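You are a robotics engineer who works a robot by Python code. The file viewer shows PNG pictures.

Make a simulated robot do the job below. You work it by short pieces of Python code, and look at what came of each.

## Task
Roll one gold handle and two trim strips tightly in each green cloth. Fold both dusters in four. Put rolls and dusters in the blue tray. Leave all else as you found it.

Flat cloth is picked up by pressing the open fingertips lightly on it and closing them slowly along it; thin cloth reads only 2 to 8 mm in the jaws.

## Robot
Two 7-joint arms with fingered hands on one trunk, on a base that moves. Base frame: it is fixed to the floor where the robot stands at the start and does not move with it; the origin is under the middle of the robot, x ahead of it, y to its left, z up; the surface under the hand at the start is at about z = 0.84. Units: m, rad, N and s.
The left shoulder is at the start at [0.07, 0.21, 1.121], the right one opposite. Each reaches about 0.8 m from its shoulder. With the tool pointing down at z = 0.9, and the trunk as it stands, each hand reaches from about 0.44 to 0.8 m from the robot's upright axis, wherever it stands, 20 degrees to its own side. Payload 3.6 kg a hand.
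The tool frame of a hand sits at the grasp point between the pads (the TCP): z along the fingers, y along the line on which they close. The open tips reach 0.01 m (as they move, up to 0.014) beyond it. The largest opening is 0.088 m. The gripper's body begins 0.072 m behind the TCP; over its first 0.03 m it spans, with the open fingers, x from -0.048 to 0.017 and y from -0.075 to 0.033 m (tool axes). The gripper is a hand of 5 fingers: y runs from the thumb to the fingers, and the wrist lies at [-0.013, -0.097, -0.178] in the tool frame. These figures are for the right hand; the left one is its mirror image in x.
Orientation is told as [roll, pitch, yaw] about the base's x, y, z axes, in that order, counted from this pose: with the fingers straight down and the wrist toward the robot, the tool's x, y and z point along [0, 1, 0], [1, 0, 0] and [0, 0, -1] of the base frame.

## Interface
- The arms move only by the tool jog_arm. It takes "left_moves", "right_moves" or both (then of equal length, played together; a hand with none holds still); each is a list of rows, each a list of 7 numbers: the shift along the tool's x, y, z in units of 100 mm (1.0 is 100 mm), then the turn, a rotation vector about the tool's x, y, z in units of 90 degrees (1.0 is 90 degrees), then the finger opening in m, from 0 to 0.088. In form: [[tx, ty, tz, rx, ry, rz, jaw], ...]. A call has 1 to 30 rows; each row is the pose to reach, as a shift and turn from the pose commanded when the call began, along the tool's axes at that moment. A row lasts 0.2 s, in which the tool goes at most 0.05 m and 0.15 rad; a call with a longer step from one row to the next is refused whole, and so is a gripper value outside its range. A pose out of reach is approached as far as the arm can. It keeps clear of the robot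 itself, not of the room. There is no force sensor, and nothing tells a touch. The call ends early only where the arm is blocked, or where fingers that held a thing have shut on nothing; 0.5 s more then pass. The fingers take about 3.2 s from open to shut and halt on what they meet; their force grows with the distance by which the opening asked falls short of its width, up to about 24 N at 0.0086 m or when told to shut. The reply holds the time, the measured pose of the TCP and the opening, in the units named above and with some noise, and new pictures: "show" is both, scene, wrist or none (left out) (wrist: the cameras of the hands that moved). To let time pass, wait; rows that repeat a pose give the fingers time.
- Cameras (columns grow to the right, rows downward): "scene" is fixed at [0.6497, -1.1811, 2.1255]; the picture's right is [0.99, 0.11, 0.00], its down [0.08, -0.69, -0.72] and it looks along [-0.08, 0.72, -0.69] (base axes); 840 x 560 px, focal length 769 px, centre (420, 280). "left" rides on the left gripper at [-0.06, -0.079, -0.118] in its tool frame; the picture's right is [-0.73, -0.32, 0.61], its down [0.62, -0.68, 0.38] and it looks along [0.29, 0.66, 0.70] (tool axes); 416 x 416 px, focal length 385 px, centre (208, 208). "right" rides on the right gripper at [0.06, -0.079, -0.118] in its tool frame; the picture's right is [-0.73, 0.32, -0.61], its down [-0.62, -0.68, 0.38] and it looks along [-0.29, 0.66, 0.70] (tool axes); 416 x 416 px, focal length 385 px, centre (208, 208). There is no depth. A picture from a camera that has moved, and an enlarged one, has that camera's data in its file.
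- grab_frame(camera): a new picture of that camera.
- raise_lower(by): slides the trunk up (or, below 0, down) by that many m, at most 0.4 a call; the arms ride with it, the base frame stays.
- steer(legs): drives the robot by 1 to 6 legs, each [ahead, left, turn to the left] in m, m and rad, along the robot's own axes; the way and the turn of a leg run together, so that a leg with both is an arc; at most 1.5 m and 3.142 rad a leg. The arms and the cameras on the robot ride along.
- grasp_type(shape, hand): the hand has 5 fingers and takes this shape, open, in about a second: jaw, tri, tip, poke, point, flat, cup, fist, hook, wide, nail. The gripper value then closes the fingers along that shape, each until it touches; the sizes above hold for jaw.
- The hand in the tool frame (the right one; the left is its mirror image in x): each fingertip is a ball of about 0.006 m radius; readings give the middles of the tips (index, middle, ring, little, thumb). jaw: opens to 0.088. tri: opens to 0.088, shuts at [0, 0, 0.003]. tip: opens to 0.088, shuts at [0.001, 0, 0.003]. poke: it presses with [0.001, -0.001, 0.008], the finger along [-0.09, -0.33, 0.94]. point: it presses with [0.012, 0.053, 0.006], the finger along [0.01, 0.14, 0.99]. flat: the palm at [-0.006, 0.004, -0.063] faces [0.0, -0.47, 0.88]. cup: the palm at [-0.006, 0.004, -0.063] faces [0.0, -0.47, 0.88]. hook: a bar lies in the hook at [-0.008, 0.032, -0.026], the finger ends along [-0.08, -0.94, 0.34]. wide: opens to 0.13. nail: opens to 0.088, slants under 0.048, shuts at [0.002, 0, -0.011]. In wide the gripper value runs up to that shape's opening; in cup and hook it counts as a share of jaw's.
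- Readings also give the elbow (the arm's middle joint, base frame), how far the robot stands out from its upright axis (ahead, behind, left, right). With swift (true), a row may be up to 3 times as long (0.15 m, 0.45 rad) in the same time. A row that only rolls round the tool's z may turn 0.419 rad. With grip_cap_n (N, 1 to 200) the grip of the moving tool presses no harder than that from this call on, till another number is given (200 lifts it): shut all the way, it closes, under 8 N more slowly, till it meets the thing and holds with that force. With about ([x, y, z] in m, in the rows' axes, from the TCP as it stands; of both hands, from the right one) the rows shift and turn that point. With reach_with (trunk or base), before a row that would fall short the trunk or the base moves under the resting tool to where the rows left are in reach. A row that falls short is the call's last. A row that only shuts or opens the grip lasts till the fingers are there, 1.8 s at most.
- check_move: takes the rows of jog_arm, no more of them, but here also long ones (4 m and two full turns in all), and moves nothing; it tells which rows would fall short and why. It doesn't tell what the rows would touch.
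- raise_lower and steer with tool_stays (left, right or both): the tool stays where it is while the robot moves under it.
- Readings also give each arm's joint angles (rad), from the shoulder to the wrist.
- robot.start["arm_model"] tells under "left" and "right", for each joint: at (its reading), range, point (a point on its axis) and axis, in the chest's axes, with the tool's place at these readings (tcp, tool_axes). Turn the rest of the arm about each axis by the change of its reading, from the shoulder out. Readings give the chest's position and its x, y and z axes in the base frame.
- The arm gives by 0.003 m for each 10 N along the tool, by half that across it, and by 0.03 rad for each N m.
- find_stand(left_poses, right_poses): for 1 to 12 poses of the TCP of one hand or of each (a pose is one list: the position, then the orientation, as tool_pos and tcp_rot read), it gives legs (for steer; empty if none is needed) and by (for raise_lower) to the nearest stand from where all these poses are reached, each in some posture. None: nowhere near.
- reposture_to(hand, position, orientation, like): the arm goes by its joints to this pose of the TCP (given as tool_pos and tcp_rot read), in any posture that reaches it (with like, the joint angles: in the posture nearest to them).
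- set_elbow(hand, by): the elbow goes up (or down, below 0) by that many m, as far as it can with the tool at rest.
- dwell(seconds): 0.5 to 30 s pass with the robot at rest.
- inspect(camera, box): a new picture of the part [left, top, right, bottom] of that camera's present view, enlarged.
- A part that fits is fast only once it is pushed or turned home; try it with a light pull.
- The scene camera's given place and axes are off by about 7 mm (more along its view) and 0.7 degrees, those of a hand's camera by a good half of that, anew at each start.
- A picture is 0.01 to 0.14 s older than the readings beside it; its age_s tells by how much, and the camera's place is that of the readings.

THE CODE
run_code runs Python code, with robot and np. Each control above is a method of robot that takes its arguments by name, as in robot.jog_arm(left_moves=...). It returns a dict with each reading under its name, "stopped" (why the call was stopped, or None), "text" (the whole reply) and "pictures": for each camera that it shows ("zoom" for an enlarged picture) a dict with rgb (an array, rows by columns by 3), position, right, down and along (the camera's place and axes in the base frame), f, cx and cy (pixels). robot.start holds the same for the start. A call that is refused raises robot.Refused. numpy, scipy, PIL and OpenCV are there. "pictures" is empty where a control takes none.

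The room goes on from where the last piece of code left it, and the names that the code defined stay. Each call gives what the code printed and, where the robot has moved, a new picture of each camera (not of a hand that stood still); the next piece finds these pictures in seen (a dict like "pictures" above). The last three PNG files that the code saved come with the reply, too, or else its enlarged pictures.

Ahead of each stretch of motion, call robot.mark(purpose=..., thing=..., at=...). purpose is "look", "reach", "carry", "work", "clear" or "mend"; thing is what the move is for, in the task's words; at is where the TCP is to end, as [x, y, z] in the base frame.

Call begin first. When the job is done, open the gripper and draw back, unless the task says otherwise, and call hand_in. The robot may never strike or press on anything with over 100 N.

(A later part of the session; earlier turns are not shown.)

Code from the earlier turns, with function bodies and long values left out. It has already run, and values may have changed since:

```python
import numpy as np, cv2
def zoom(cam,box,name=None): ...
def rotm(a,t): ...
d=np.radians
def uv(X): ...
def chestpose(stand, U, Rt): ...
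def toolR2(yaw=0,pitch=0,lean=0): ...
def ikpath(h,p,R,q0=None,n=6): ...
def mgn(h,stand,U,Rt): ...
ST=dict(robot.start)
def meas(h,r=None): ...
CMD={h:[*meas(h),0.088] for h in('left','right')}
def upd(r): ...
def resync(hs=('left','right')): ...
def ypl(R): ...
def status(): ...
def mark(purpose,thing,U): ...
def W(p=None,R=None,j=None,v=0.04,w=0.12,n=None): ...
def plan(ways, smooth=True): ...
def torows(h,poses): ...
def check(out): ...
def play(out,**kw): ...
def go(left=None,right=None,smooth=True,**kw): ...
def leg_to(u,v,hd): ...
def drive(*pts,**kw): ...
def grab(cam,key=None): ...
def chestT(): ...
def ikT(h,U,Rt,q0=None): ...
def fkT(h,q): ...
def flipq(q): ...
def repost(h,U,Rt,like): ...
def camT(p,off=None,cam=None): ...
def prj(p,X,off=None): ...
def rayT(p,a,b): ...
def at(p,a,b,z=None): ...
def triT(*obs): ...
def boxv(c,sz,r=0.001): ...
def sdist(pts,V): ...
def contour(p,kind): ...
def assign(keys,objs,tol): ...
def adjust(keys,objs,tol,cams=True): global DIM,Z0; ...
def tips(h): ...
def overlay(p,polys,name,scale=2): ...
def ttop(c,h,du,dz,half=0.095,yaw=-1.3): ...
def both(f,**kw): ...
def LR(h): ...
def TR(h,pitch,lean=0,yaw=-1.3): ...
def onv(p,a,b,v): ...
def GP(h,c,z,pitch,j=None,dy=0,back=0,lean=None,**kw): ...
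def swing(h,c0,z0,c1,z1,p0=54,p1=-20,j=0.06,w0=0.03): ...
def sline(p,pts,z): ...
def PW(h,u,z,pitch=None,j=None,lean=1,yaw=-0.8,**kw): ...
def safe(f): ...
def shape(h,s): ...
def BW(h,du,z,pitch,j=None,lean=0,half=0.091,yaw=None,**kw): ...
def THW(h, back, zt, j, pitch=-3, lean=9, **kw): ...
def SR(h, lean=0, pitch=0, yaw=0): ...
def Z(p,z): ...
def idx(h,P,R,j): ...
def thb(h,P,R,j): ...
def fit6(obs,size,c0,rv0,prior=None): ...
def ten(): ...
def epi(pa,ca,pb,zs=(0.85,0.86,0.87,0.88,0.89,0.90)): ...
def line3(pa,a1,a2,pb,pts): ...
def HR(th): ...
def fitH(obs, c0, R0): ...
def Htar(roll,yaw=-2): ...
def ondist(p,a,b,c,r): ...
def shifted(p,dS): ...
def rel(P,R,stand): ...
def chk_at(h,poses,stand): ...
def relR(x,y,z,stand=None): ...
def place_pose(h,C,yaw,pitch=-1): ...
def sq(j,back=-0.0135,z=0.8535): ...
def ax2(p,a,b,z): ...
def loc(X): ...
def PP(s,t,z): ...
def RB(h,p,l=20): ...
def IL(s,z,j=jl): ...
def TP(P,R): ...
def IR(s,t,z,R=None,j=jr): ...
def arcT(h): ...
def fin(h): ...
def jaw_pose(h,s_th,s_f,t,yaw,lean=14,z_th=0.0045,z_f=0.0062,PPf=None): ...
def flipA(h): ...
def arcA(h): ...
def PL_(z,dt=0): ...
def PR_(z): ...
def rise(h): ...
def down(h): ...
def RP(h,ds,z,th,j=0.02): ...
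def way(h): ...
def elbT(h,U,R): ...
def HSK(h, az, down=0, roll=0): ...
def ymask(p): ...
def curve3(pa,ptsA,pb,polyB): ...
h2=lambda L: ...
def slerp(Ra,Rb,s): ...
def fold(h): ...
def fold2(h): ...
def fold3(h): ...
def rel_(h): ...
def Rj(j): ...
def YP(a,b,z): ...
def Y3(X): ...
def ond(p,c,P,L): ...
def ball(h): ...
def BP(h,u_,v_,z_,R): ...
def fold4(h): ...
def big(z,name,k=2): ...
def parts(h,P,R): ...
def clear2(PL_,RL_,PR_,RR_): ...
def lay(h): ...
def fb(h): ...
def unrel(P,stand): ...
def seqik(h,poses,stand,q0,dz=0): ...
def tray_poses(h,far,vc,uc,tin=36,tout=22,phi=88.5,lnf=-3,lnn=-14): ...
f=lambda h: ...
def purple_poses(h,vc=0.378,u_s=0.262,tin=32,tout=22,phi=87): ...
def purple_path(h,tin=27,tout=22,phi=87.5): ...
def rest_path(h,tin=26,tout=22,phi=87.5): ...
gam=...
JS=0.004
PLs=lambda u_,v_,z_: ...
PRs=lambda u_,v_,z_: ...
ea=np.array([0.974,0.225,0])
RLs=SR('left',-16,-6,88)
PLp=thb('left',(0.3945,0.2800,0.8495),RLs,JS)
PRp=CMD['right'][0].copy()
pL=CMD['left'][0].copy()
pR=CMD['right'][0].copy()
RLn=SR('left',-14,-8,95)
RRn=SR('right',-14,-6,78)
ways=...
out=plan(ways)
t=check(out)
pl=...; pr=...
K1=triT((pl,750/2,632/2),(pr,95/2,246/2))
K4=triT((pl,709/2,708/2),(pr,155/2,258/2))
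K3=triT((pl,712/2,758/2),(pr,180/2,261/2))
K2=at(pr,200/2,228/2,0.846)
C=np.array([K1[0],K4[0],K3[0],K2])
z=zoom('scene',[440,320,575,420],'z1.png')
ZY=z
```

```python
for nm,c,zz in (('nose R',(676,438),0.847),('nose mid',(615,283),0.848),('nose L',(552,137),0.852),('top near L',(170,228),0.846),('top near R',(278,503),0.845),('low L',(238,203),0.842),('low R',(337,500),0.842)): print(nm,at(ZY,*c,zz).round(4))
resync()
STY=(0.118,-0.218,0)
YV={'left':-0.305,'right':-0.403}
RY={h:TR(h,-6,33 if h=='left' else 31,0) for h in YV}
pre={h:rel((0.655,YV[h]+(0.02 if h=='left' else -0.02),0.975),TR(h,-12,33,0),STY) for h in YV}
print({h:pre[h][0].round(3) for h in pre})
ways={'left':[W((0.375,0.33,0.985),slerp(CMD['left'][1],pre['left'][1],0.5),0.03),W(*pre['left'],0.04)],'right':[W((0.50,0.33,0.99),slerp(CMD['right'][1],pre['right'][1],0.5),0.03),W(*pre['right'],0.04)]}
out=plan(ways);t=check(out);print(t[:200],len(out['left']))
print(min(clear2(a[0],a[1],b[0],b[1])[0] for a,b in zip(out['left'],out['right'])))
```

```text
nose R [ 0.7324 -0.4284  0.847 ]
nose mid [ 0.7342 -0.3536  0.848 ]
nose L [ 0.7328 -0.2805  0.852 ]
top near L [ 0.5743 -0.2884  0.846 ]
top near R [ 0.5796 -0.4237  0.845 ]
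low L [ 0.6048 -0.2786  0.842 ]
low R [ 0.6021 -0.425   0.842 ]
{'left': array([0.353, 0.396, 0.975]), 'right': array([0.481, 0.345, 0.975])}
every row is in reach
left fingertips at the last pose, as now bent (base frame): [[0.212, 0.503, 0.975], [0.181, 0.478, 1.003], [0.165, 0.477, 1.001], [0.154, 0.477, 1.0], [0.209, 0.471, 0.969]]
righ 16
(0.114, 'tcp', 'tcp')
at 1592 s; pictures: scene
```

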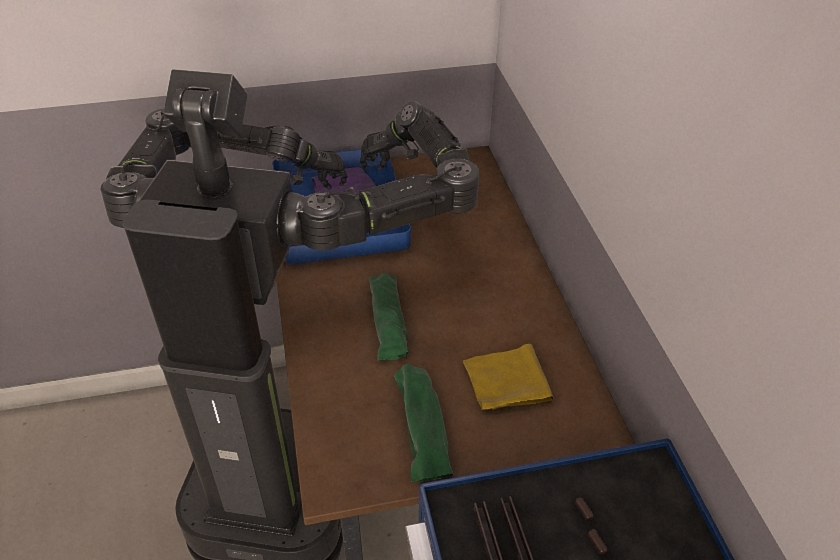

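```python
mark('reach','yellow duster',(0.722,-0.305,0.88))
if safe(lambda:play(out)):
    r=drive(STY);status()
    NU=0.7335;JY=0.040
    CU=NU+0.013-(JY+0.012)/2
    RY={'left':TR('left',4,33,0),'right':TR('right',4,31,0)}
    out=plan({h:[W(BP(h,CU-0.012,YV[h],0.925,RY[h]),RY[h],JY,v=0.03),W(BP(h,CU,YV[h],0.875,RY[h]),v=0.02)] for h in YV})
    t=check(out);print(t[:100],clear2(*out['left'][-1][:2],*out['right'][-1][:2]))
    if t.startswith('every row'):
        safe(lambda:play(out));status()
        z=zoom('scene',[440,300,590,420],'z1.png');z['cam']='scene';ZS=z
        pl=grab('left');pr=grab('right');print(tips('left')[[0,4]],tips('right')[[0,4]])
```

```text
t 1599.9 stopped None stand [ 0.119 -0.219] -0.3 chest z 1.122
  left [ 0.6573 -0.2852  0.9753] [  0.1 -12.  -33. ] w 0.0372 err mm [0. 0. 0.] 0.0 q [ 1.17  0.44 -1.22  1.97  0.51 -1.2   1.6 ] elb [0.46 0.1  1.02]
  right [ 0.6573 -0.4237  0.9754] [  0.1 -12.2  33.2] w 0.0403 err mm [0. 0. 0.] 0.0 q [ 1.69  1.28 -1.79  2.07  1.09 -0.5   1.22] elb [ 0.31 -0.72  1.13]
every row is in reach
left fingertips at the last pose, as now bent (base frame): [[0.804, -0.054, 0 [(0.1, 'tcp', 'tcp'), (0.123, 'cam', 'cam'), (0.175, 'tcp', 'palm'), (0.176, 'palm', 'tcp')]
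t 1601.6 stopped None stand [ 0.119 -0.219] -0.3 chest z 1.1223
  left [ 0.7204 -0.304   0.8769] [ -0.2   4.1 -32.9] w 0.0372 err mm [-0.2 -0.1  0.2] 0.3 q [ 1.13  0.27 -1.25  1.44  0.78 -0.99  1.37] elb [0.47 0.05 1.  ]
  right [ 0.7204 -0.404   0.8766] [ 0.2  4.1 31.1] w 0.0403 err mm [-0.2  0.1 -0.1] 0.2 q [ 1.58  0.93 -1.87  1.61  1.51 -0.52  0.92] elb [ 0.4  -0.66  1.12]
[[ 0.7444 -0.306   0.8715]
 [ 0.6935 -0.305   0.8756]] [[ 0.7464 -0.4022  0.8725]
 [ 0.6952 -0.4045  0.8764]]
at 1602 s; pictures: scene, right, left, z1.png
```

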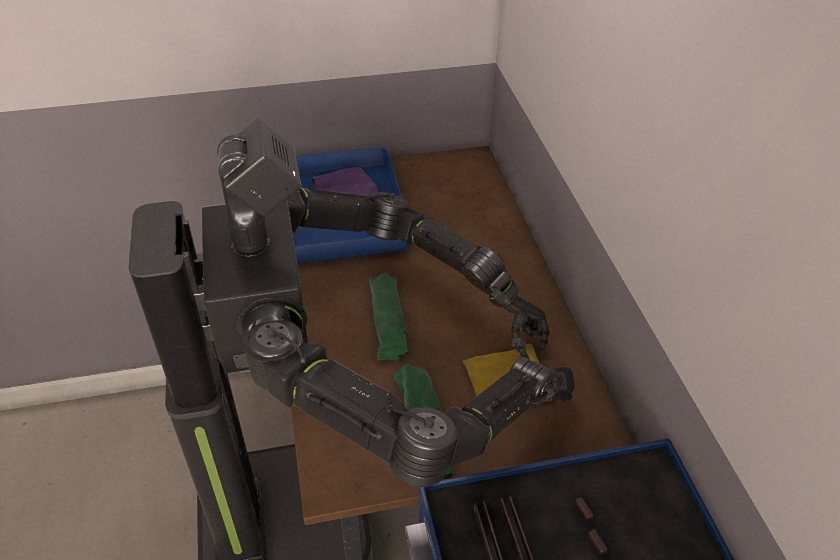

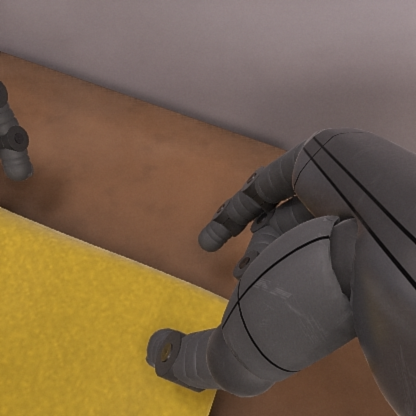

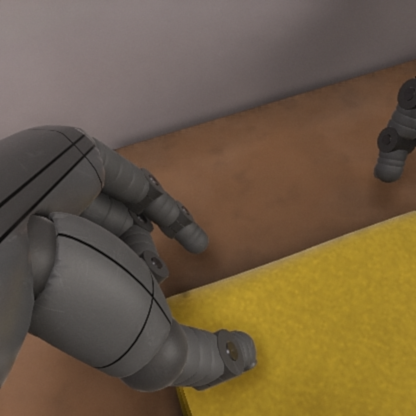

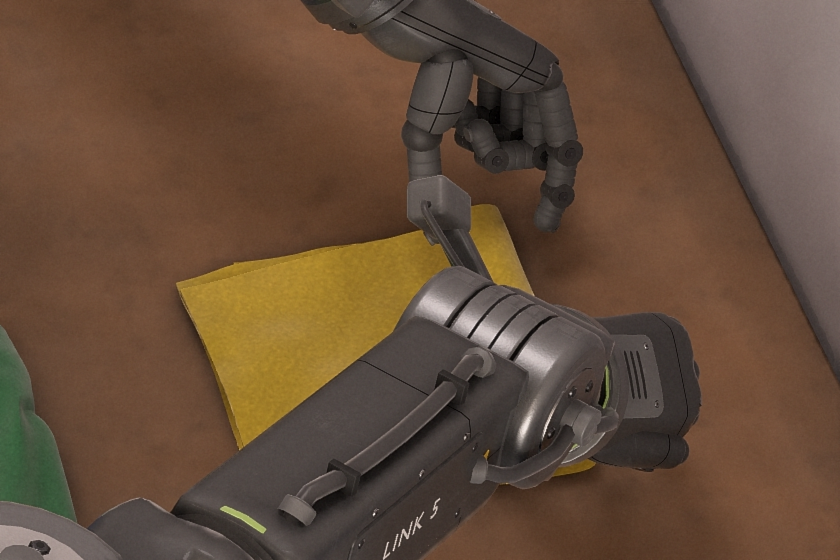

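```python
print(tips('left').round(3))
mark('reach','yellow duster',BP('left',CU,YV['left'],0.848,RY['left']))
upd(robot.set_elbow(hand='left',by=0.10));print(uv(ST['left_elbow']).round(2),ST['left_joint angles'])
zc={'left':0.8487,'right':0.8481}
f=lambda h:[W(BP(h,CU,YV[h],zc[h]+0.008,RY[h]),RY[h],JY,v=0.012),W(BP(h,CU,YV[h],zc[h],RY[h]),v=0.004),W(BP(h,CU,YV[h],zc[h]+0.0006,RY[h]),j=0.016,n=8),W(BP(h,CU,YV[h],zc[h]+0.0018,RY[h]),j=0.0,n=3),W(n=1)]
safe(lambda:both(f,smooth=False,grip_cap_n=10));status()
z=zoom('scene',[440,300,590,420],'z1.png');z['cam']='scene';ZS=z
pl=grab('left');pr=grab('right');print(tips('left')[[0,4]],tips('right')[[0,4]])
```

```text
[[ 0.744 -0.306  0.871]
 [ 0.718 -0.276  0.907]
 [ 0.717 -0.26   0.905]
 [ 0.715 -0.25   0.904]
 [ 0.694 -0.305  0.876]]
[0.49 0.05 1.11] [1.539, 0.286, -1.834, 1.442, 0.997, -0.66, 1.721]
t 1608.2 stopped None stand [ 0.119 -0.219] -0.3 chest z 1.1236
  left [ 0.7208 -0.3037  0.8526] [ -0.1   4.1 -33. ] w 0.009 err mm [0.2 0.2 0.4] 0.2 q [ 1.48  0.28 -1.83  1.41  0.94 -0.64  1.73] elb [0.49 0.05 1.09]
  right [ 0.7206 -0.4037  0.8519] [ 0.1  4.1 31. ] w 0.0081 err mm [0.  0.3 0.3] 0.2 q [ 1.52  0.91 -1.88  1.58  1.48 -0.47  0.92] elb [ 0.4  -0.65  1.1 ]
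[[ 0.7269 -0.3057  0.8501]
 [ 0.7132 -0.3051  0.8526]] [[ 0.7277 -0.3999  0.8504]
 [ 0.714  -0.4022  0.8524]]
at 1608 s; pictures: scene, right, left, z1.png
```

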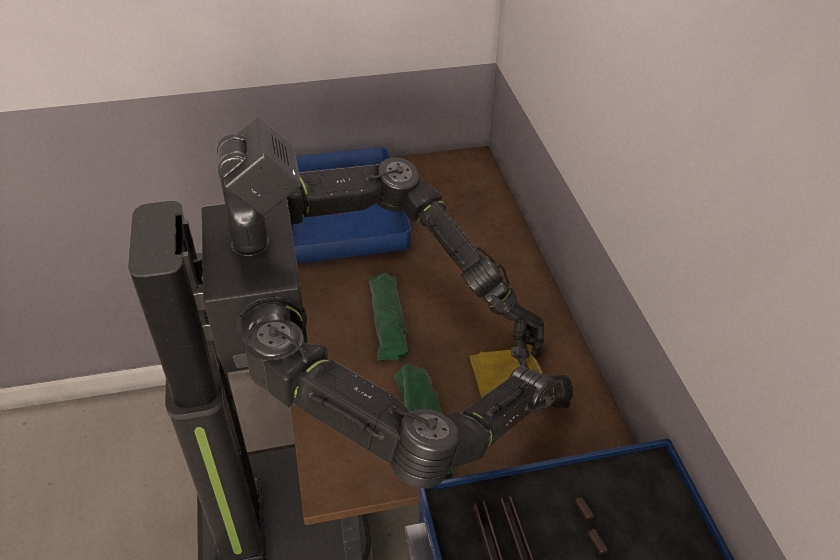

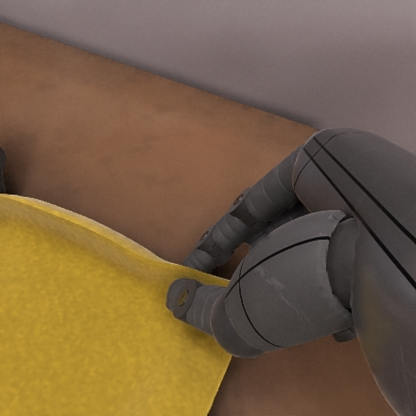

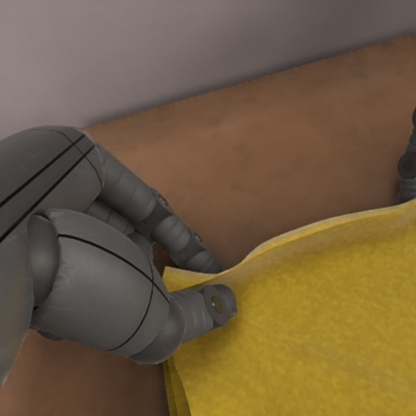

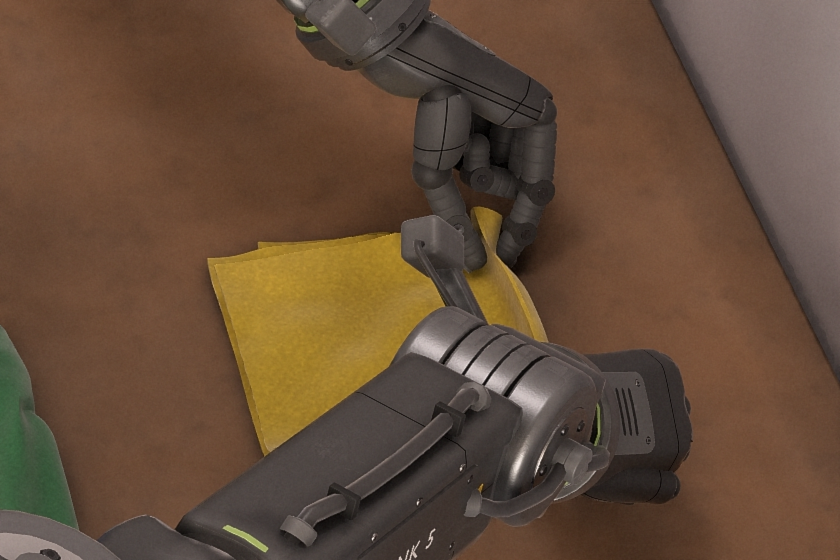

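```python
for h in CMD: CMD[h][2]=0.0
P0={h:CMD[h][0].copy() for h in CMD}
mark('carry','yellow duster',P0['left']+[-0.03,0,0.09])
safe(lambda:both(lambda h:[W(P0[h]+[-0.002,0,0.025],v=0.009),W(P0[h]+[-0.03,0,0.09],TR(h,-6,33 if h=='left' else 31,0),v=0.014)],grip_cap_n=10));status()
z=zoom('scene',[440,300,590,420],'z1.png');z['cam']='scene';ZS=z
pl=grab('left');pr=grab('right')
```

```text
t 1610.7 stopped None stand [ 0.119 -0.219] -0.3 chest z 1.1228
  left [ 0.6908 -0.3036  0.9424] [ -0.2  -6.  -33.1] w 0.0087 err mm [0.2 0.3 0.2] 0.3 q [ 1.61  0.38 -1.77  1.74  0.72 -0.83  1.94] elb [0.49 0.08 1.13]
  right [ 0.6908 -0.4037  0.9419] [-0.2 -5.9 30.9] w 0.0081 err mm [0.2 0.4 0.3] 0.3 q [ 1.64  1.1  -1.8   1.9   1.16 -0.55  1.2 ] elb [ 0.36 -0.69  1.13]
at 1611 s; pictures: scene, right, left, z1.png
```

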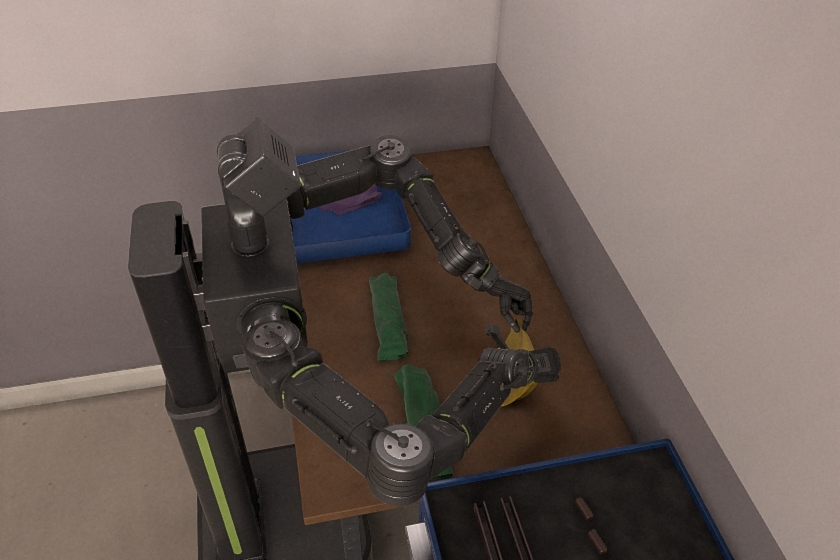

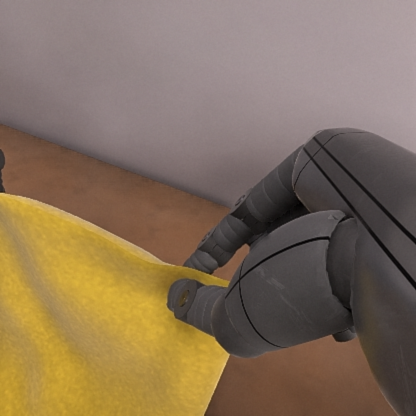

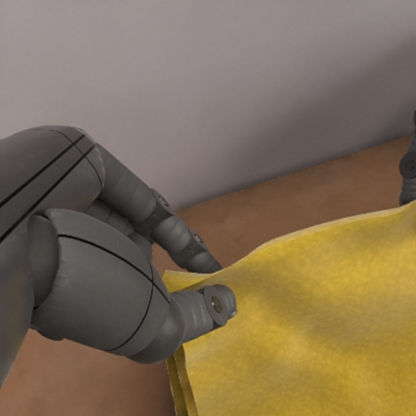

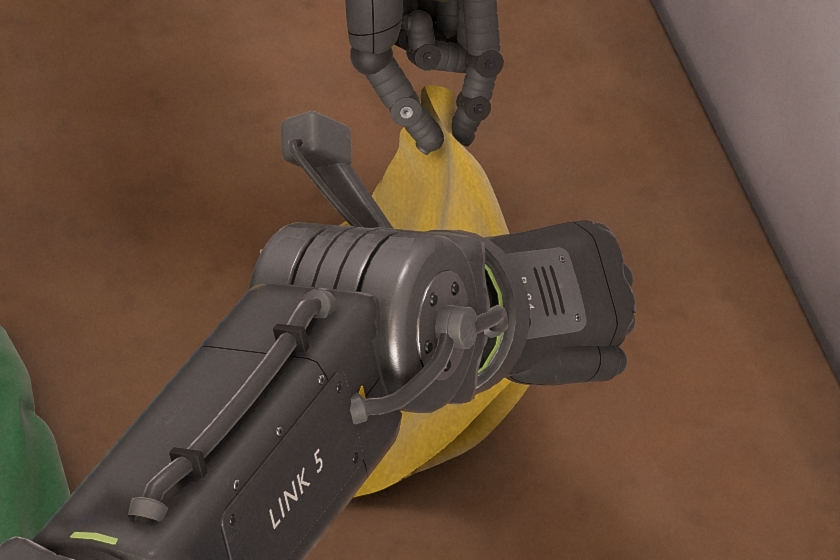

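```python
SPY=np.linalg.norm((CMD['left'][0]-CMD['right'][0])[:2]);print(SPY)
def ypose(h,vv,zz,pt,uc=0.395,phi=93):
    M=rotm([0,0,1],d(phi));c=np.array([uc,0.38,0])+M@[vv-0.38,SPY/2*(1 if h=='left' else -1),0]
    return np.array([c[0],c[1],zz]),TR(h,pt,33 if h=='left' else 31,phi)
YP=[(0.42,1.08,-20),(0.455,1.04,-24),(0.455,0.995,-26),(0.42,0.988,-28),(0.38,0.975,-32),(0.34,0.947,-36),(0.312,0.912,-40),(0.30,0.885,-42),(0.27,0.885,-42)]
for st in ((0.093,-0.10,68),(0.093,-0.14,68),(0.085,-0.14,76),(0.085,-0.17,76),(0.095,-0.12,60)):
    s=str(st)
    for h in CMD:
        r=seqik(h,[ypose(h,*p) for p in YP],st,ST[h+'_joint angles']);s+=f"\n   {h} e {max(a[0] for a in r):.3f} m {[round(float(a[1]),2) for a in r]} elb {r[1][2].round(2)} {r[-1][2].round(2)}"
    print(s)
P,R=ypose('right',*YP[-1]);print({k:v.round(3) for k,v in parts('right',P,R).items()})
P,R=ypose('left',*YP[-1]);print({k:v.round(3) for k,v in parts('left',P,R).items()})
```

```text
0.10011935425310627
(0.093, -0.1, 68)
   left e 0.222 m [0.13, 0.14, 0.08, 0.02, 0.02, 0.02, 0.02, 0.02, 0.02] elb [-0.04  0.34  1.21] [0.15 0.25 1.18]
   right e 0.000 m [0.7, 0.79, 0.86, 0.9, 0.74, 0.63, 0.6, 0.63, 0.56] elb [0.59 0.03 1.09] [ 0.52 -0.18  0.91]
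(0.093, -0.14, 68)
   left e 0.044 m [0.17, 0.21, 0.16, 0.03, 0.02, 0.09, 0.31, 0.35, 0.33] elb [-0.05  0.31  1.18] [-0.01  0.03  0.82]
   right e 0.000 m [0.65, 0.72, 0.78, 0.84, 0.9, 0.77, 0.73, 0.75, 0.66] elb [0.56 0.03 1.08] [ 0.54 -0.18  0.91]
(0.085, -0.14, 76)
   left e 0.023 m [0.21, 0.27, 0.24, 0.11, 0.02, 0.21, 0.28, 0.29, 0.27] elb [-0.05  0.28  1.17] [-0.02  0.04  0.83]
   right e 0.000 m [0.68, 0.76, 0.83, 0.9, 0.79, 0.68, 0.65, 0.68, 0.6] elb [0.58 0.03 1.09] [ 0.51 -0.18  0.9 ]
(0.085, -0.17, 76)
   left e 0.000 m [0.25, 0.34, 0.32, 0.19, 0.05, 0.22, 0.3, 0.32, 0.3] elb [-0.05  0.25  1.15] [-0.02  0.04  0.84]
   right e 0.000 m [0.64, 0.7, 0.77, 0.84, 0.92, 0.79, 0.75, 0.77, 0.69] elb [0.56 0.03 1.08] [ 0.52 -0.18  0.9 ]
(0.095, -0.12, 60)
   left e 0.262 m [0.11, 0.11, 0.05, 0.02, 0.02, 0.02, 0.02, 0.02, 0.02] elb [-0.04  0.34  1.21] [0.18 0.24 1.18]
   right e 0.000 m [0.63, 0.69, 0.75, 0.8, 0.89, 0.81, 0.77, 0.79, 0.7] elb [0.55 0.03 1.08] [ 0.53 -0.18  0.91]
{'cam': array([0.468, 0.126, 0.93 ]), 'wrist': array([0.562, 0.109, 0.929]), 'palm': array([0.513, 0.215, 0.923]), 'mid': array([0.537, 0.16 , 0.926]), 'tcp': array([0.451, 0.273, 0.885])}
{'cam': array([0.345, 0.12 , 0.93 ]), 'wrist': array([0.252, 0.095, 0.926]), 'palm': array([0.292, 0.204, 0.922]), 'mid': array([0.273, 0.148, 0.924]), 'tcp': array([0.351, 0.268, 0.885])}
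at 1611 s; pictures: none, as the robot has not moved
```

```python
def ypose(h,vv,zz,pt,uc=0.395,phi=93,ll=33,lr=31):
    M=rotm([0,0,1],d(phi));c=np.array([uc,0.38,0])+M@[vv-0.38,SPY/2*(1 if h=='left' else -1),0]
    return np.array([c[0],c[1],zz]),TR(h,pt,ll if h=='left' else lr,phi)
YP=[(0.42,1.08,-12),(0.45,1.04,-16),(0.45,0.995,-16),(0.42,0.988,-16),(0.38,0.975,-17),(0.34,0.947,-19),(0.312,0.912,-21),(0.30,0.888,-22),(0.27,0.888,-22)]
res=[]
for st in ((0.093,-0.13,68),(0.085,-0.13,78),(0.085,-0.17,78),(0.08,-0.15,86)):
  for uc,phi in ((0.39,90),(0.37,90),(0.39,83)):
    for ll,lr in ((33,31),(42,22)):
        m={};er=0;ez=9
        for h in CMD:
            r=seqik(h,[ypose(h,*p,uc,phi,ll,lr) for p in YP],st,ST[h+'_joint angles']);m[h]=round(float(min(a[1] for a in r)),2);er=max(er,max(a[0] for a in r));ez=min(ez,min(a[2][2] for a in r))
        res.append((min(m.values()),st,uc,phi,ll,round(float(er),3),round(float(ez),2),m))
res.sort(key=lambda r:-r[0])
for r in res[:12]: print(r)
```

```text
(0.32, (0.085, -0.17, 78), 0.39, 83, 42, 0.0, 0.9, {'left': 0.32, 'right': 0.34})
(0.24, (0.08, -0.15, 86), 0.39, 90, 42, 0.0, 0.87, {'left': 0.24, 'right': 0.34})
(0.23, (0.085, -0.13, 78), 0.39, 83, 42, 0.0, 0.85, {'left': 0.25, 'right': 0.23})
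(0.23, (0.08, -0.15, 86), 0.37, 90, 42, 0.0, 0.86, {'left': 0.23, 'right': 0.29})
(0.22, (0.08, -0.15, 86), 0.39, 83, 42, 0.0, 0.91, {'left': 0.34, 'right': 0.22})
(0.21, (0.085, -0.17, 78), 0.39, 90, 42, 0.0, 0.85, {'left': 0.21, 'right': 0.46})
(0.21, (0.085, -0.17, 78), 0.37, 90, 42, 0.0, 0.85, {'left': 0.21, 'right': 0.41})
(0.18, (0.08, -0.15, 86), 0.39, 83, 33, 0.0, 0.89, {'left': 0.18, 'right': 0.31})
(0.17, (0.093, -0.13, 68), 0.39, 83, 42, 0.0, 0.83, {'left': 0.17, 'right': 0.32})
(0.17, (0.085, -0.17, 78), 0.39, 83, 33, 0.0, 0.87, {'left': 0.17, 'right': 0.42})
(0.09, (0.085, -0.13, 78), 0.39, 90, 42, 0.0, 0.83, {'left': 0.09, 'right': 0.34})
(0.08, (0.085, -0.13, 78), 0.37, 90, 42, 0.0, 0.83, {'left': 0.08, 'right': 0.29})
at 1611 s; pictures: none, as the robot has not moved
```

```python
STT=(0.085,-0.158,78);YK=dict(uc=0.392,phi=86,ll=40,lr=24)
tg={h:rel(*ypose(h,0.40,1.085,-12,**YK),STT) for h in CMD}
print({h:(tg[h][0].round(3),ypl(tg[h][1])) for h in tg})
P1={h:CMD[h][0].copy() for h in CMD}
out=plan({h:[W(P1[h]+[-0.012,0,0.07],v=0.018),W(*tg[h],v=0.02)] for h in CMD})
t=check(out);print(t[:100],[round(float(np.linalg.norm(a[0]-b[0])),4) for a,b in zip(out['left'],out['right'])],clear2(*tg['left'],*tg['right'])[:2])
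if t.startswith('every row'):
    mark('carry','yellow duster',ypose('left',0.40,1.085,-12,**YK)[0])
    if safe(lambda:play(out,grip_cap_n=10)):
        status()
        z=zoom('scene',[440,240,600,400],'z2.png');z['cam']='scene';ZS=z
```

```text
{'left': (array([ 0.721, -0.358,  1.085]), array([  7.7, -12. , -40. ])), 'right': (array([ 0.735, -0.458,  1.085]), array([  7.7, -12. ,  24. ]))}
every row is in reach
left fingertips at the last pose, as now bent (base frame): [[0.804, -0.11, 1. [0.1001, 0.1001, 0.1001, 0.1001, 0.1, 0.0999, 0.0999, 0.0999, 0.1, 0.1001] [(0.1, 'tcp', 'tcp'), (0.123, 'cam', 'cam')]
t 1615.8 stopped None stand [ 0.119 -0.219] -0.3 chest z 1.1221
  left [ 0.7207 -0.3582  1.0852] [  7.7 -11.8 -40. ] w 0.0087 err mm [-0.5  0.2  0.2] 0.2 q [ 1.81  0.22 -1.64  1.57  0.83 -0.95  2.  ] elb [0.49 0.03 1.19]
  right [ 0.7346 -0.4571  1.0851] [  7.7 -12.   24. ] w 0.0081 err mm [0.  0.5 0.1] 0.0 q [ 1.86  1.07 -1.65  1.62  1.7  -0.79  0.53] elb [ 0.36 -0.68  1.17]
at 1616 s; pictures: scene, right, left, z2.png
```

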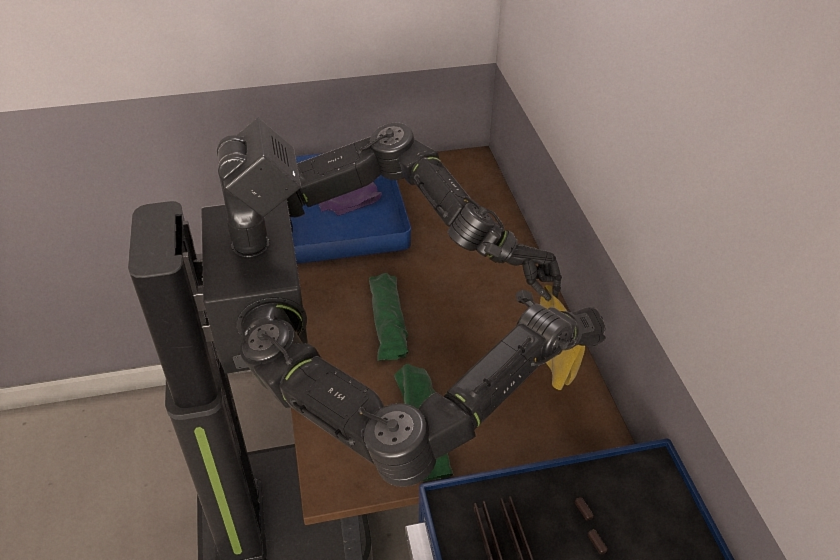

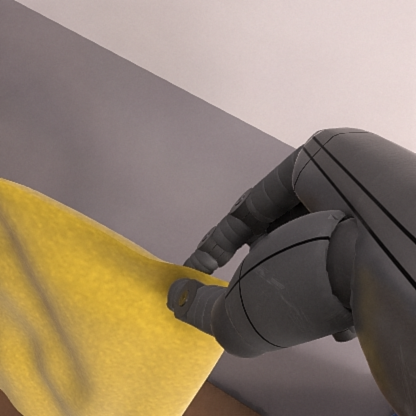

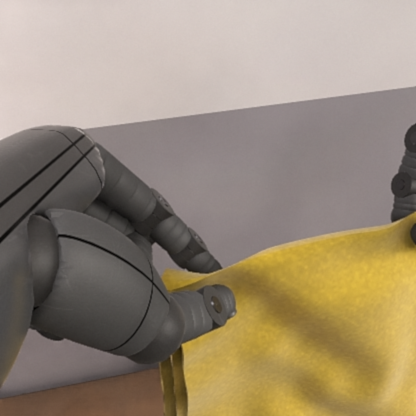

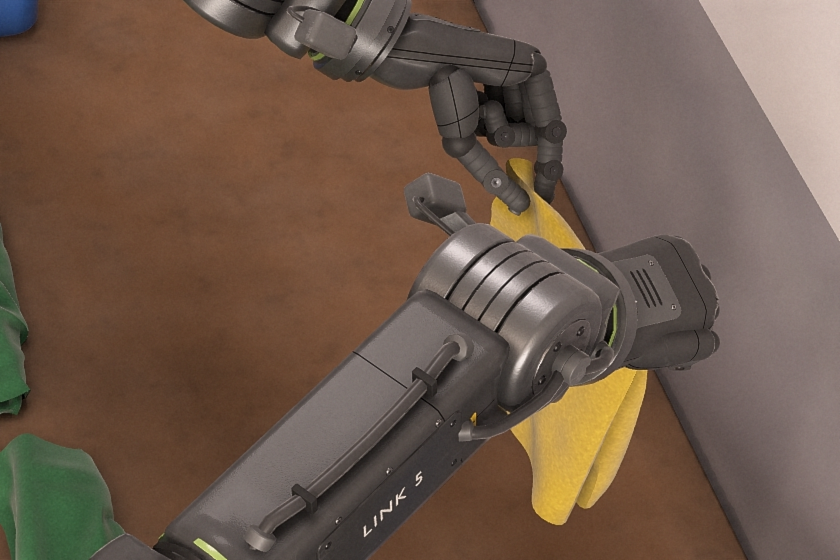

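```python
r=drive(STT)
for h in CMD: CMD[h][2]=0.0
status()
z=zoom('scene',[270,100,420,250],'z1.png');z['cam']='scene';ZS=z
pl=grab('left');pr=grab('right')
```

```text
t 1621.9 stopped None stand [ 0.088 -0.16 ] 78.2 chest z 1.1221
  left [0.3453 0.3999 1.0855] [ 85.9 -11.9 -40. ] w 0.0084 err mm [0. 0. 0.] 0.0 q [ 1.81  0.22 -1.64  1.57  0.83 -0.94  2.  ] elb [-0.08  0.25  1.19]
  right [0.4446 0.393  1.0854] [ 85.9 -12.1  24. ] w 0.0084 err mm [0. 0. 0.] 0.0 q [ 1.86  1.07 -1.65  1.62  1.7  -0.79  0.54] elb [ 0.59 -0.02  1.17]
at 1622 s; pictures: scene, right, left, z1.png
```

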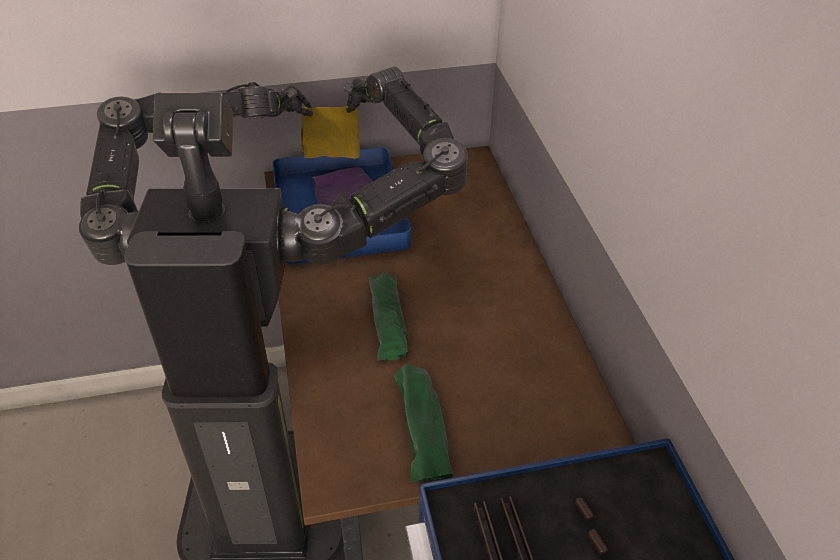

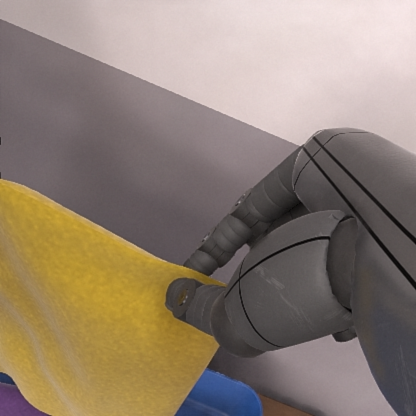

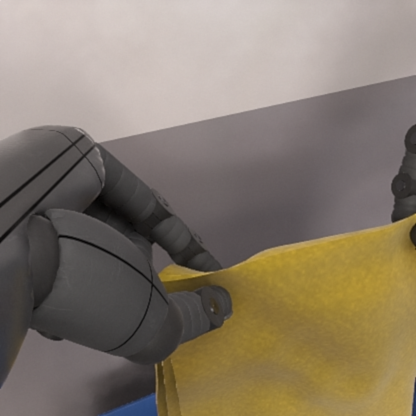

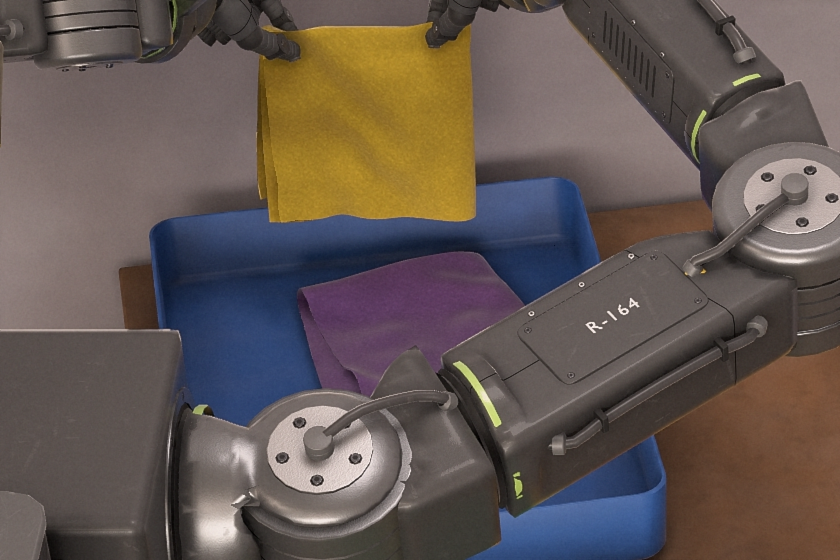

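```python
for nm,c,L in (('BL',(278,222),0.141),('BR',(476,219),0.138),('rear BL',(259,197),0.118)):
    print(nm,ondist(ZS,*c,ball('left' if 'L' in nm else 'right'),L))
YK=dict(uc=0.398,phi=87,ll=40,lr=24)
YP=[(0.435,1.045,-14),(0.448,1.005,-15),(0.44,0.988,-16),(0.41,0.983,-16),(0.378,0.970,-17),(0.344,0.945,-19),(0.320,0.914,-21),(0.308,0.890,-22)]
out=plan({h:[W(*ypose(h,*p,**YK),v=0.015) for p in YP] for h in CMD});t=check(out);print(t[:100],len(out['left']))
for h in CMD: print({k:v.round(3) for k,v in parts(h,*out[h][-1][:2]).items()})
```

```text
BL [array([0.316 , 0.2732, 1.0308]), array([0.3218, 0.3968, 0.9452])]
BR [array([0.4485, 0.2759, 1.0116]), array([0.4598, 0.3638, 0.9498])]
rear BL [array([0.3068, 0.3014, 1.033 ]), array([0.3104, 0.3913, 0.9721])]
every row is in reach
left fingertips at the last pose, as now bent (base frame): [[0.228, 0.41, 0.8 23
{'cam': array([0.308, 0.191, 0.98 ]), 'wrist': array([0.213, 0.18 , 0.972]), 'palm': array([0.273, 0.274, 0.937]), 'mid': array([0.243, 0.225, 0.956]), 'tcp': array([0.344, 0.311, 0.89 ])}
{'cam': array([0.431, 0.183, 0.983]), 'wrist': array([0.521, 0.152, 1.   ]), 'palm': array([0.492, 0.256, 0.953]), 'mid': array([0.506, 0.202, 0.977]), 'tcp': array([0.444, 0.305, 0.89 ])}
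at 1625 s; pictures: scene
```

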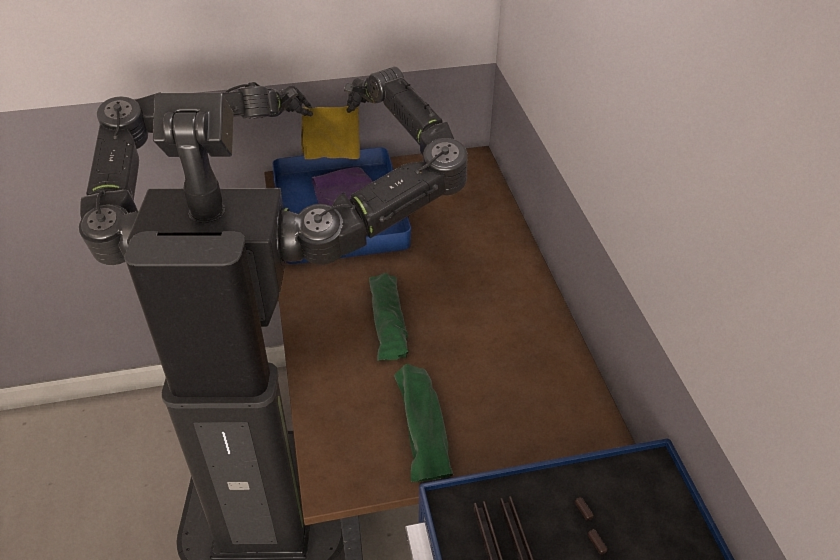

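```python
YP=[(0.44,1.05,-14),(0.456,1.012,-15),(0.448,0.998,-16),(0.41,0.994,-16),(0.378,0.979,-17),(0.344,0.951,-19),(0.320,0.919,-21),(0.309,0.894,-22)]
out=plan({h:[W(*ypose(h,*p,**YK),v=0.015) for p in YP] for h in CMD});t=check(out);print(t[:60],len(out['left']))
k=next(i for i,o in enumerate(out['left']) if o[0][2]<0.955)
if t.startswith('every row'):
    mark('carry','yellow duster',out['left'][-1][0])
    safe(lambda:play({h:out[h][:k+1] for h in out},grip_cap_n=10));status()
    z=zoom('scene',[270,130,400,230]);z['cam']='scene';ZS=z;gam(z,'z1.png',0.8)
    pl=grab('left');pr=grab('right')
```

```text
every row is in reach
left fingertips at the last pose, as n 23
t 1629.1 stopped None stand [ 0.088 -0.16 ] 78.2 chest z 1.1219
  left [0.3463 0.3477 0.9507] [ 86.8 -19.  -40.2] w 0.0087 err mm [ 0.2  0.3 -0. ] 0.3 q [ 1.52  0.19 -1.77  1.78  0.24 -1.12  2.32] elb [-0.07  0.26  1.1 ]
  right [0.4463 0.3423 0.9503] [ 87.  -18.9  23.9] w 0.0084 err mm [ 0.1  0.2 -0.4] 0.1 q [ 1.57  1.29 -1.74  1.91  1.3  -0.37  0.7 ] elb [ 0.61 -0.08  1.12]
at 1629 s; pictures: scene, right, left, z1.png
```

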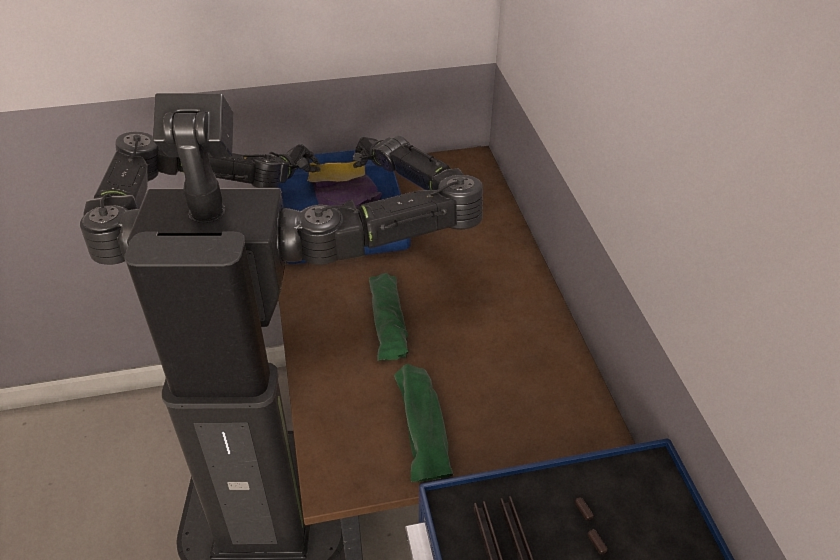

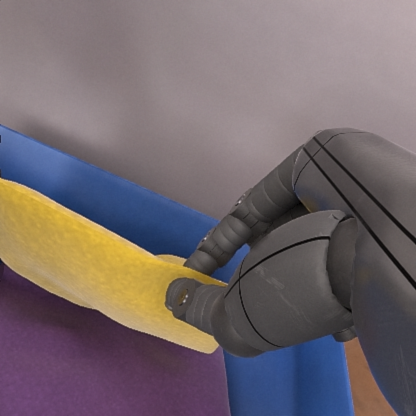

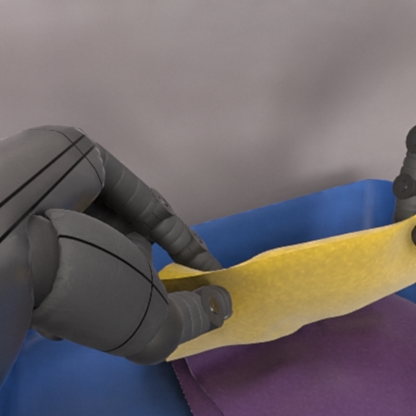

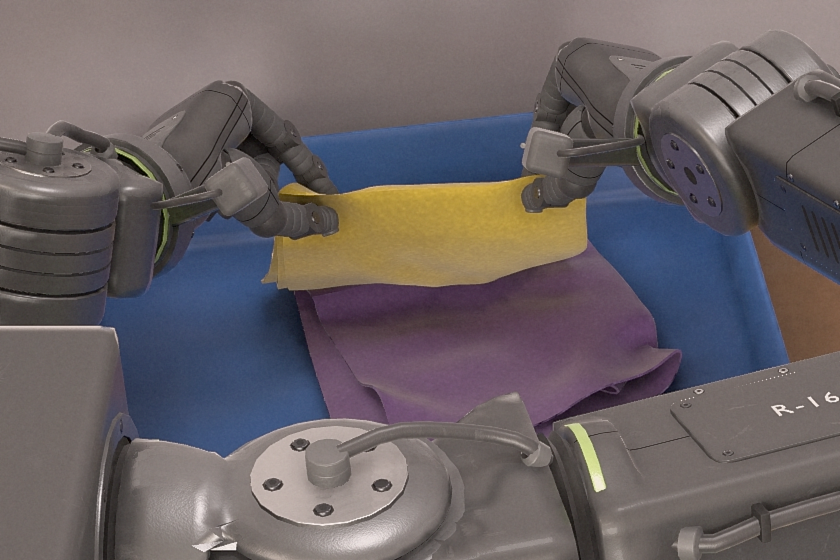

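```python
safe(lambda:play({h:out[h][k+1:] for h in out},grip_cap_n=10));status()
z=zoom('scene',[270,130,400,230]);z['cam']='scene';ZS=z;gam(z,'z1.png',0.8)
pl=grab('left');pr=grab('right')
```

```text
t 1631.0 stopped None stand [ 0.088 -0.16 ] 78.2 chest z 1.1225
  left [0.3443 0.3121 0.8933] [ 86.8 -22.  -40. ] w 0.0087 err mm [ 0.   0.4 -0.7] 0.2 q [ 1.38  0.15 -1.85  1.81  0.02 -1.23  2.41] elb [-0.06  0.25  1.06]
  right [0.4444 0.3067 0.8941] [ 86.9 -21.9  24. ] w 0.0084 err mm [0.1 0.3 0.1] 0.1 q [ 1.29  1.37 -1.65  2.    0.78 -0.21  1.08] elb [ 0.61 -0.11  1.1 ]
at 1631 s; pictures: scene, right, left, z1.png
```

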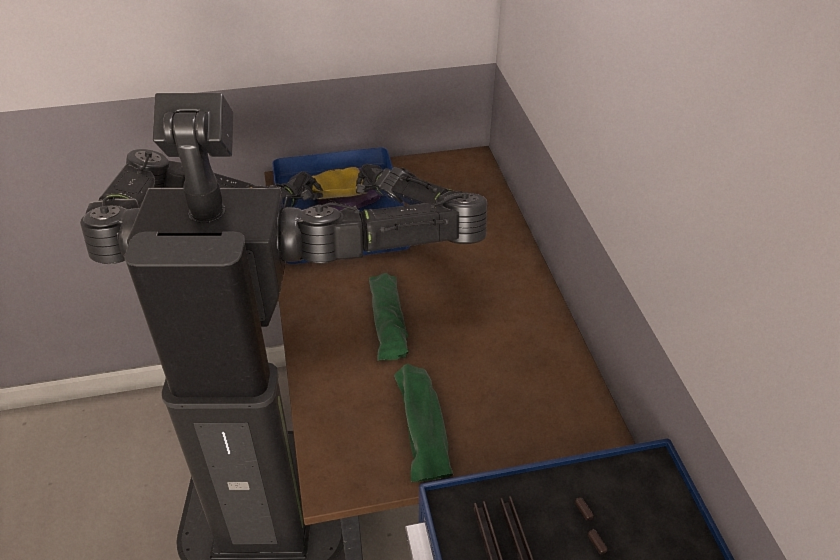

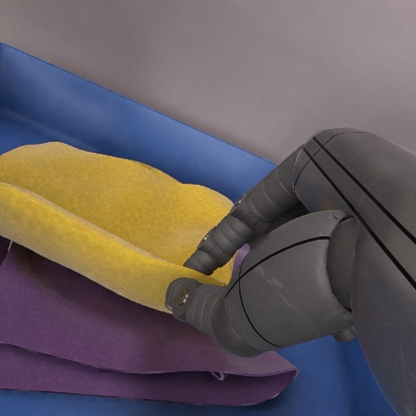

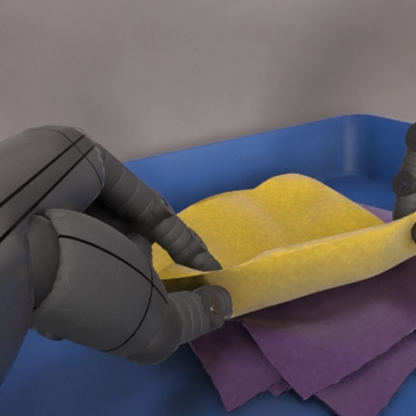

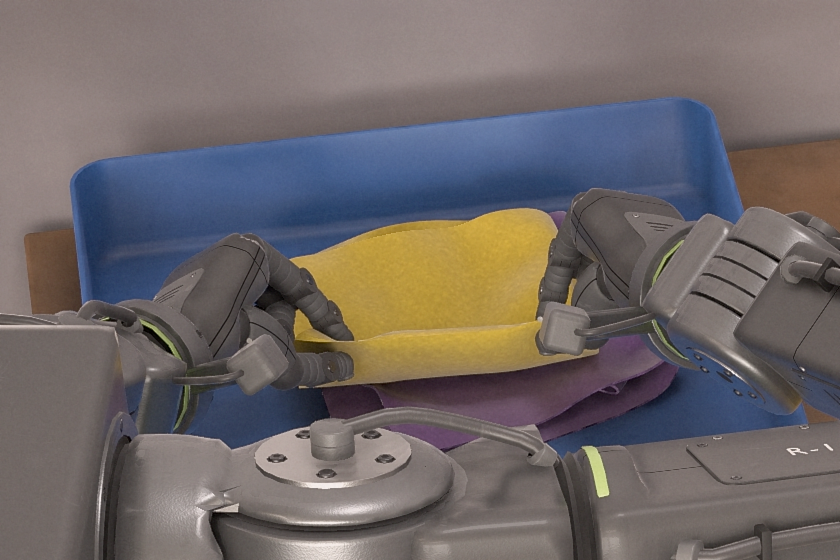

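```python
P0={h:CMD[h][0].copy() for h in CMD}
def rel_(h):
    p=P0[h];s=-1 if h=='left' else 1;ln=42 if h=='left' else 24
    return [W(p+[0,-0.003,0],j=0.014,n=2),W(p+[0,-0.012,-0.001],j=0.028,n=2),W(p+[0.003*s,-0.038,0.004],TR(h,-16,ln,85),j=0.03,v=0.012),W(p+[0.025*s,-0.04,0.075],TR(h,-8,ln-6,82),j=0.036,v=0.028)]
out=plan({h:rel_(h) for h in CMD});t=check(out);print(t[:200])
if t.startswith('every row'):
    mark('clear','yellow duster',out['left'][-1][0])
    safe(lambda:play(out,grip_cap_n=10));status()
    z=zoom('scene',[270,130,400,230]);z['cam']='scene';ZS=z;gam(z,'z1.png',0.8)
    pl=grab('left');pr=grab('right')
```

```text
every row is in reach
left fingertips at the last pose, as now bent (base frame): [[0.217, 0.365, 0.968], [0.184, 0.346, 1.003], [0.169, 0.342, 1.0], [0.159, 0.339, 0.997], [0.217, 0.352, 0.966]]
righ
t 1636.2 stopped None stand [ 0.088 -0.16 ] 78.2 chest z 1.1236
  left [0.3192 0.2724 0.9688] [ 82.   -8.  -36.2] w 0.0344 err mm [-0.1  0.7 -0.2] 0.2 q [ 1.59  0.25 -1.7   2.02  0.55 -1.23  2.26] elb [-0.09  0.26  1.13]
  right [0.4695 0.2667 0.9685] [82.  -8.2 17.9] w 0.0344 err mm [ 0.2  0.2 -0.5] 0.2 q [ 1.54  1.48 -1.56  2.12  1.29 -0.75  0.78] elb [ 0.61 -0.14  1.12]
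at 1636 s; pictures: scene, right, left, z1.png
```

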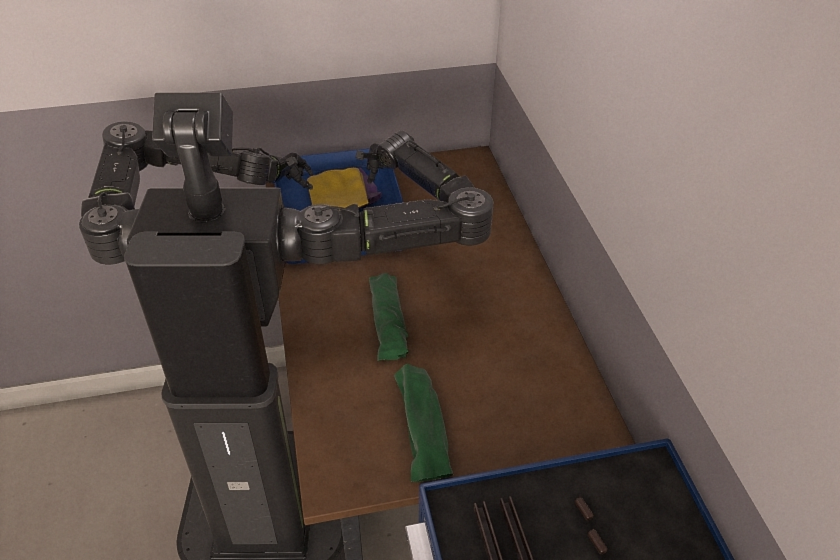

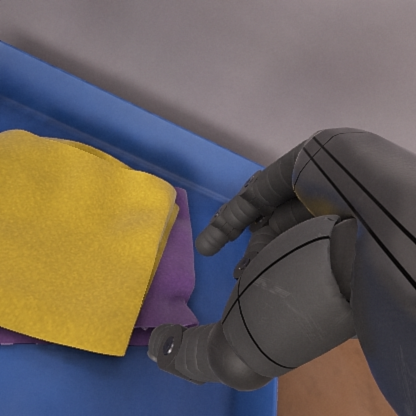

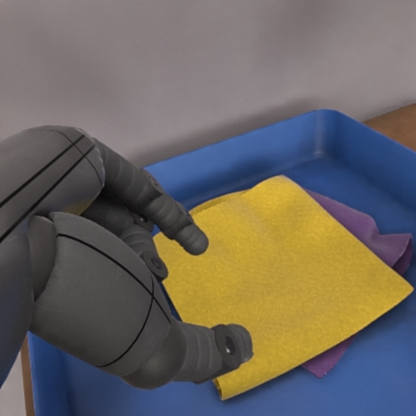

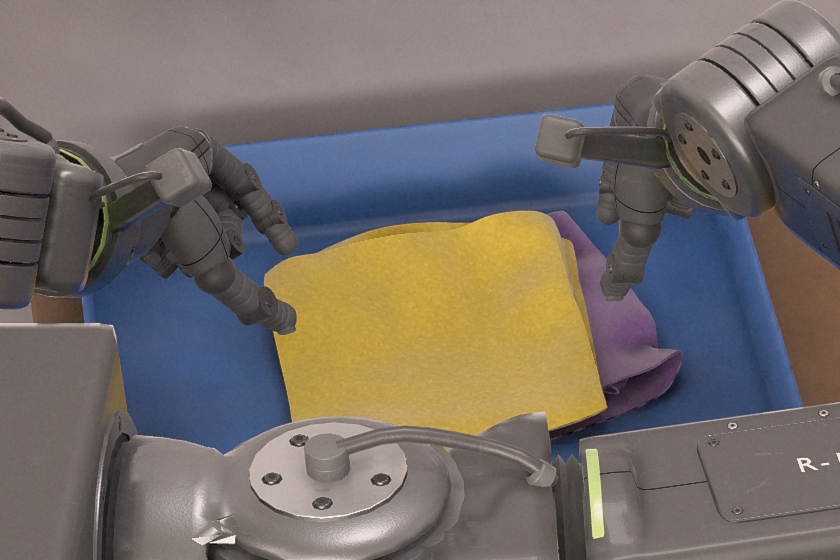

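```python
print('near R',triT((ZS,606,408),(pr,124,356),(pl,414,289)))
print('near L',at(pl,222,400,0.852).round(3))
print('far R top',triT((ZS,545,213),(pl,283,176)),triT((ZS,548,214),(pr,175,188)))
print('far R low',triT((ZS,570,240),(pr,180,207)))
print('far L',triT((ZS,265,277),(pl,153,236)))
print('mid sliver',curve3(ZS,[(380,228),(430,222),(460,223)],pr,[(10,129),(40,136),(75,141),(110,153),(135,170)]))
print('mid top edge',curve3(ZS,[(380,236),(430,232),(460,227)],pr,[(10,130),(40,138),(75,146),(110,160),(138,172)]))
z=zoom('right',[0,100,230,330]);z['cam']='right';gam(z,'z1.png',0.8,2)
z=zoom('left',[140,140,416,416]);z['cam']='left';gam(z,'z2.png',0.8,2)
z=zoom('scene',[303,158,385,212]);z['cam']='scene';gam(z,'z3.png',0.8)
```

```text
near R (array([0.4637, 0.2768, 0.867 ]), [0.0004, 0.0007, 0.0006])
near L [0.319 0.281 0.852]
far R top (array([0.4581, 0.4214, 0.8787]), [0.0004, 0.0004]) (array([0.4581, 0.4071, 0.8886]), [0.0002, 0.0002])
far R low (array([0.4688, 0.409 , 0.8701]), [0.0006, 0.0006])
far L (array([0.3206, 0.3977, 0.8845]), [0.0059, 0.0059])
mid sliver [[], [[0.4008, 0.4205, 0.8832]], [[0.415, 0.4152, 0.8842]]]
mid top edge [[[0.3717, 0.3689, 0.9158]], [[0.3998, 0.4141, 0.8819]], [[0.4144, 0.4106, 0.8852]]]
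at 1636 s; pictures: z1.png, z2.png, z3.png
```

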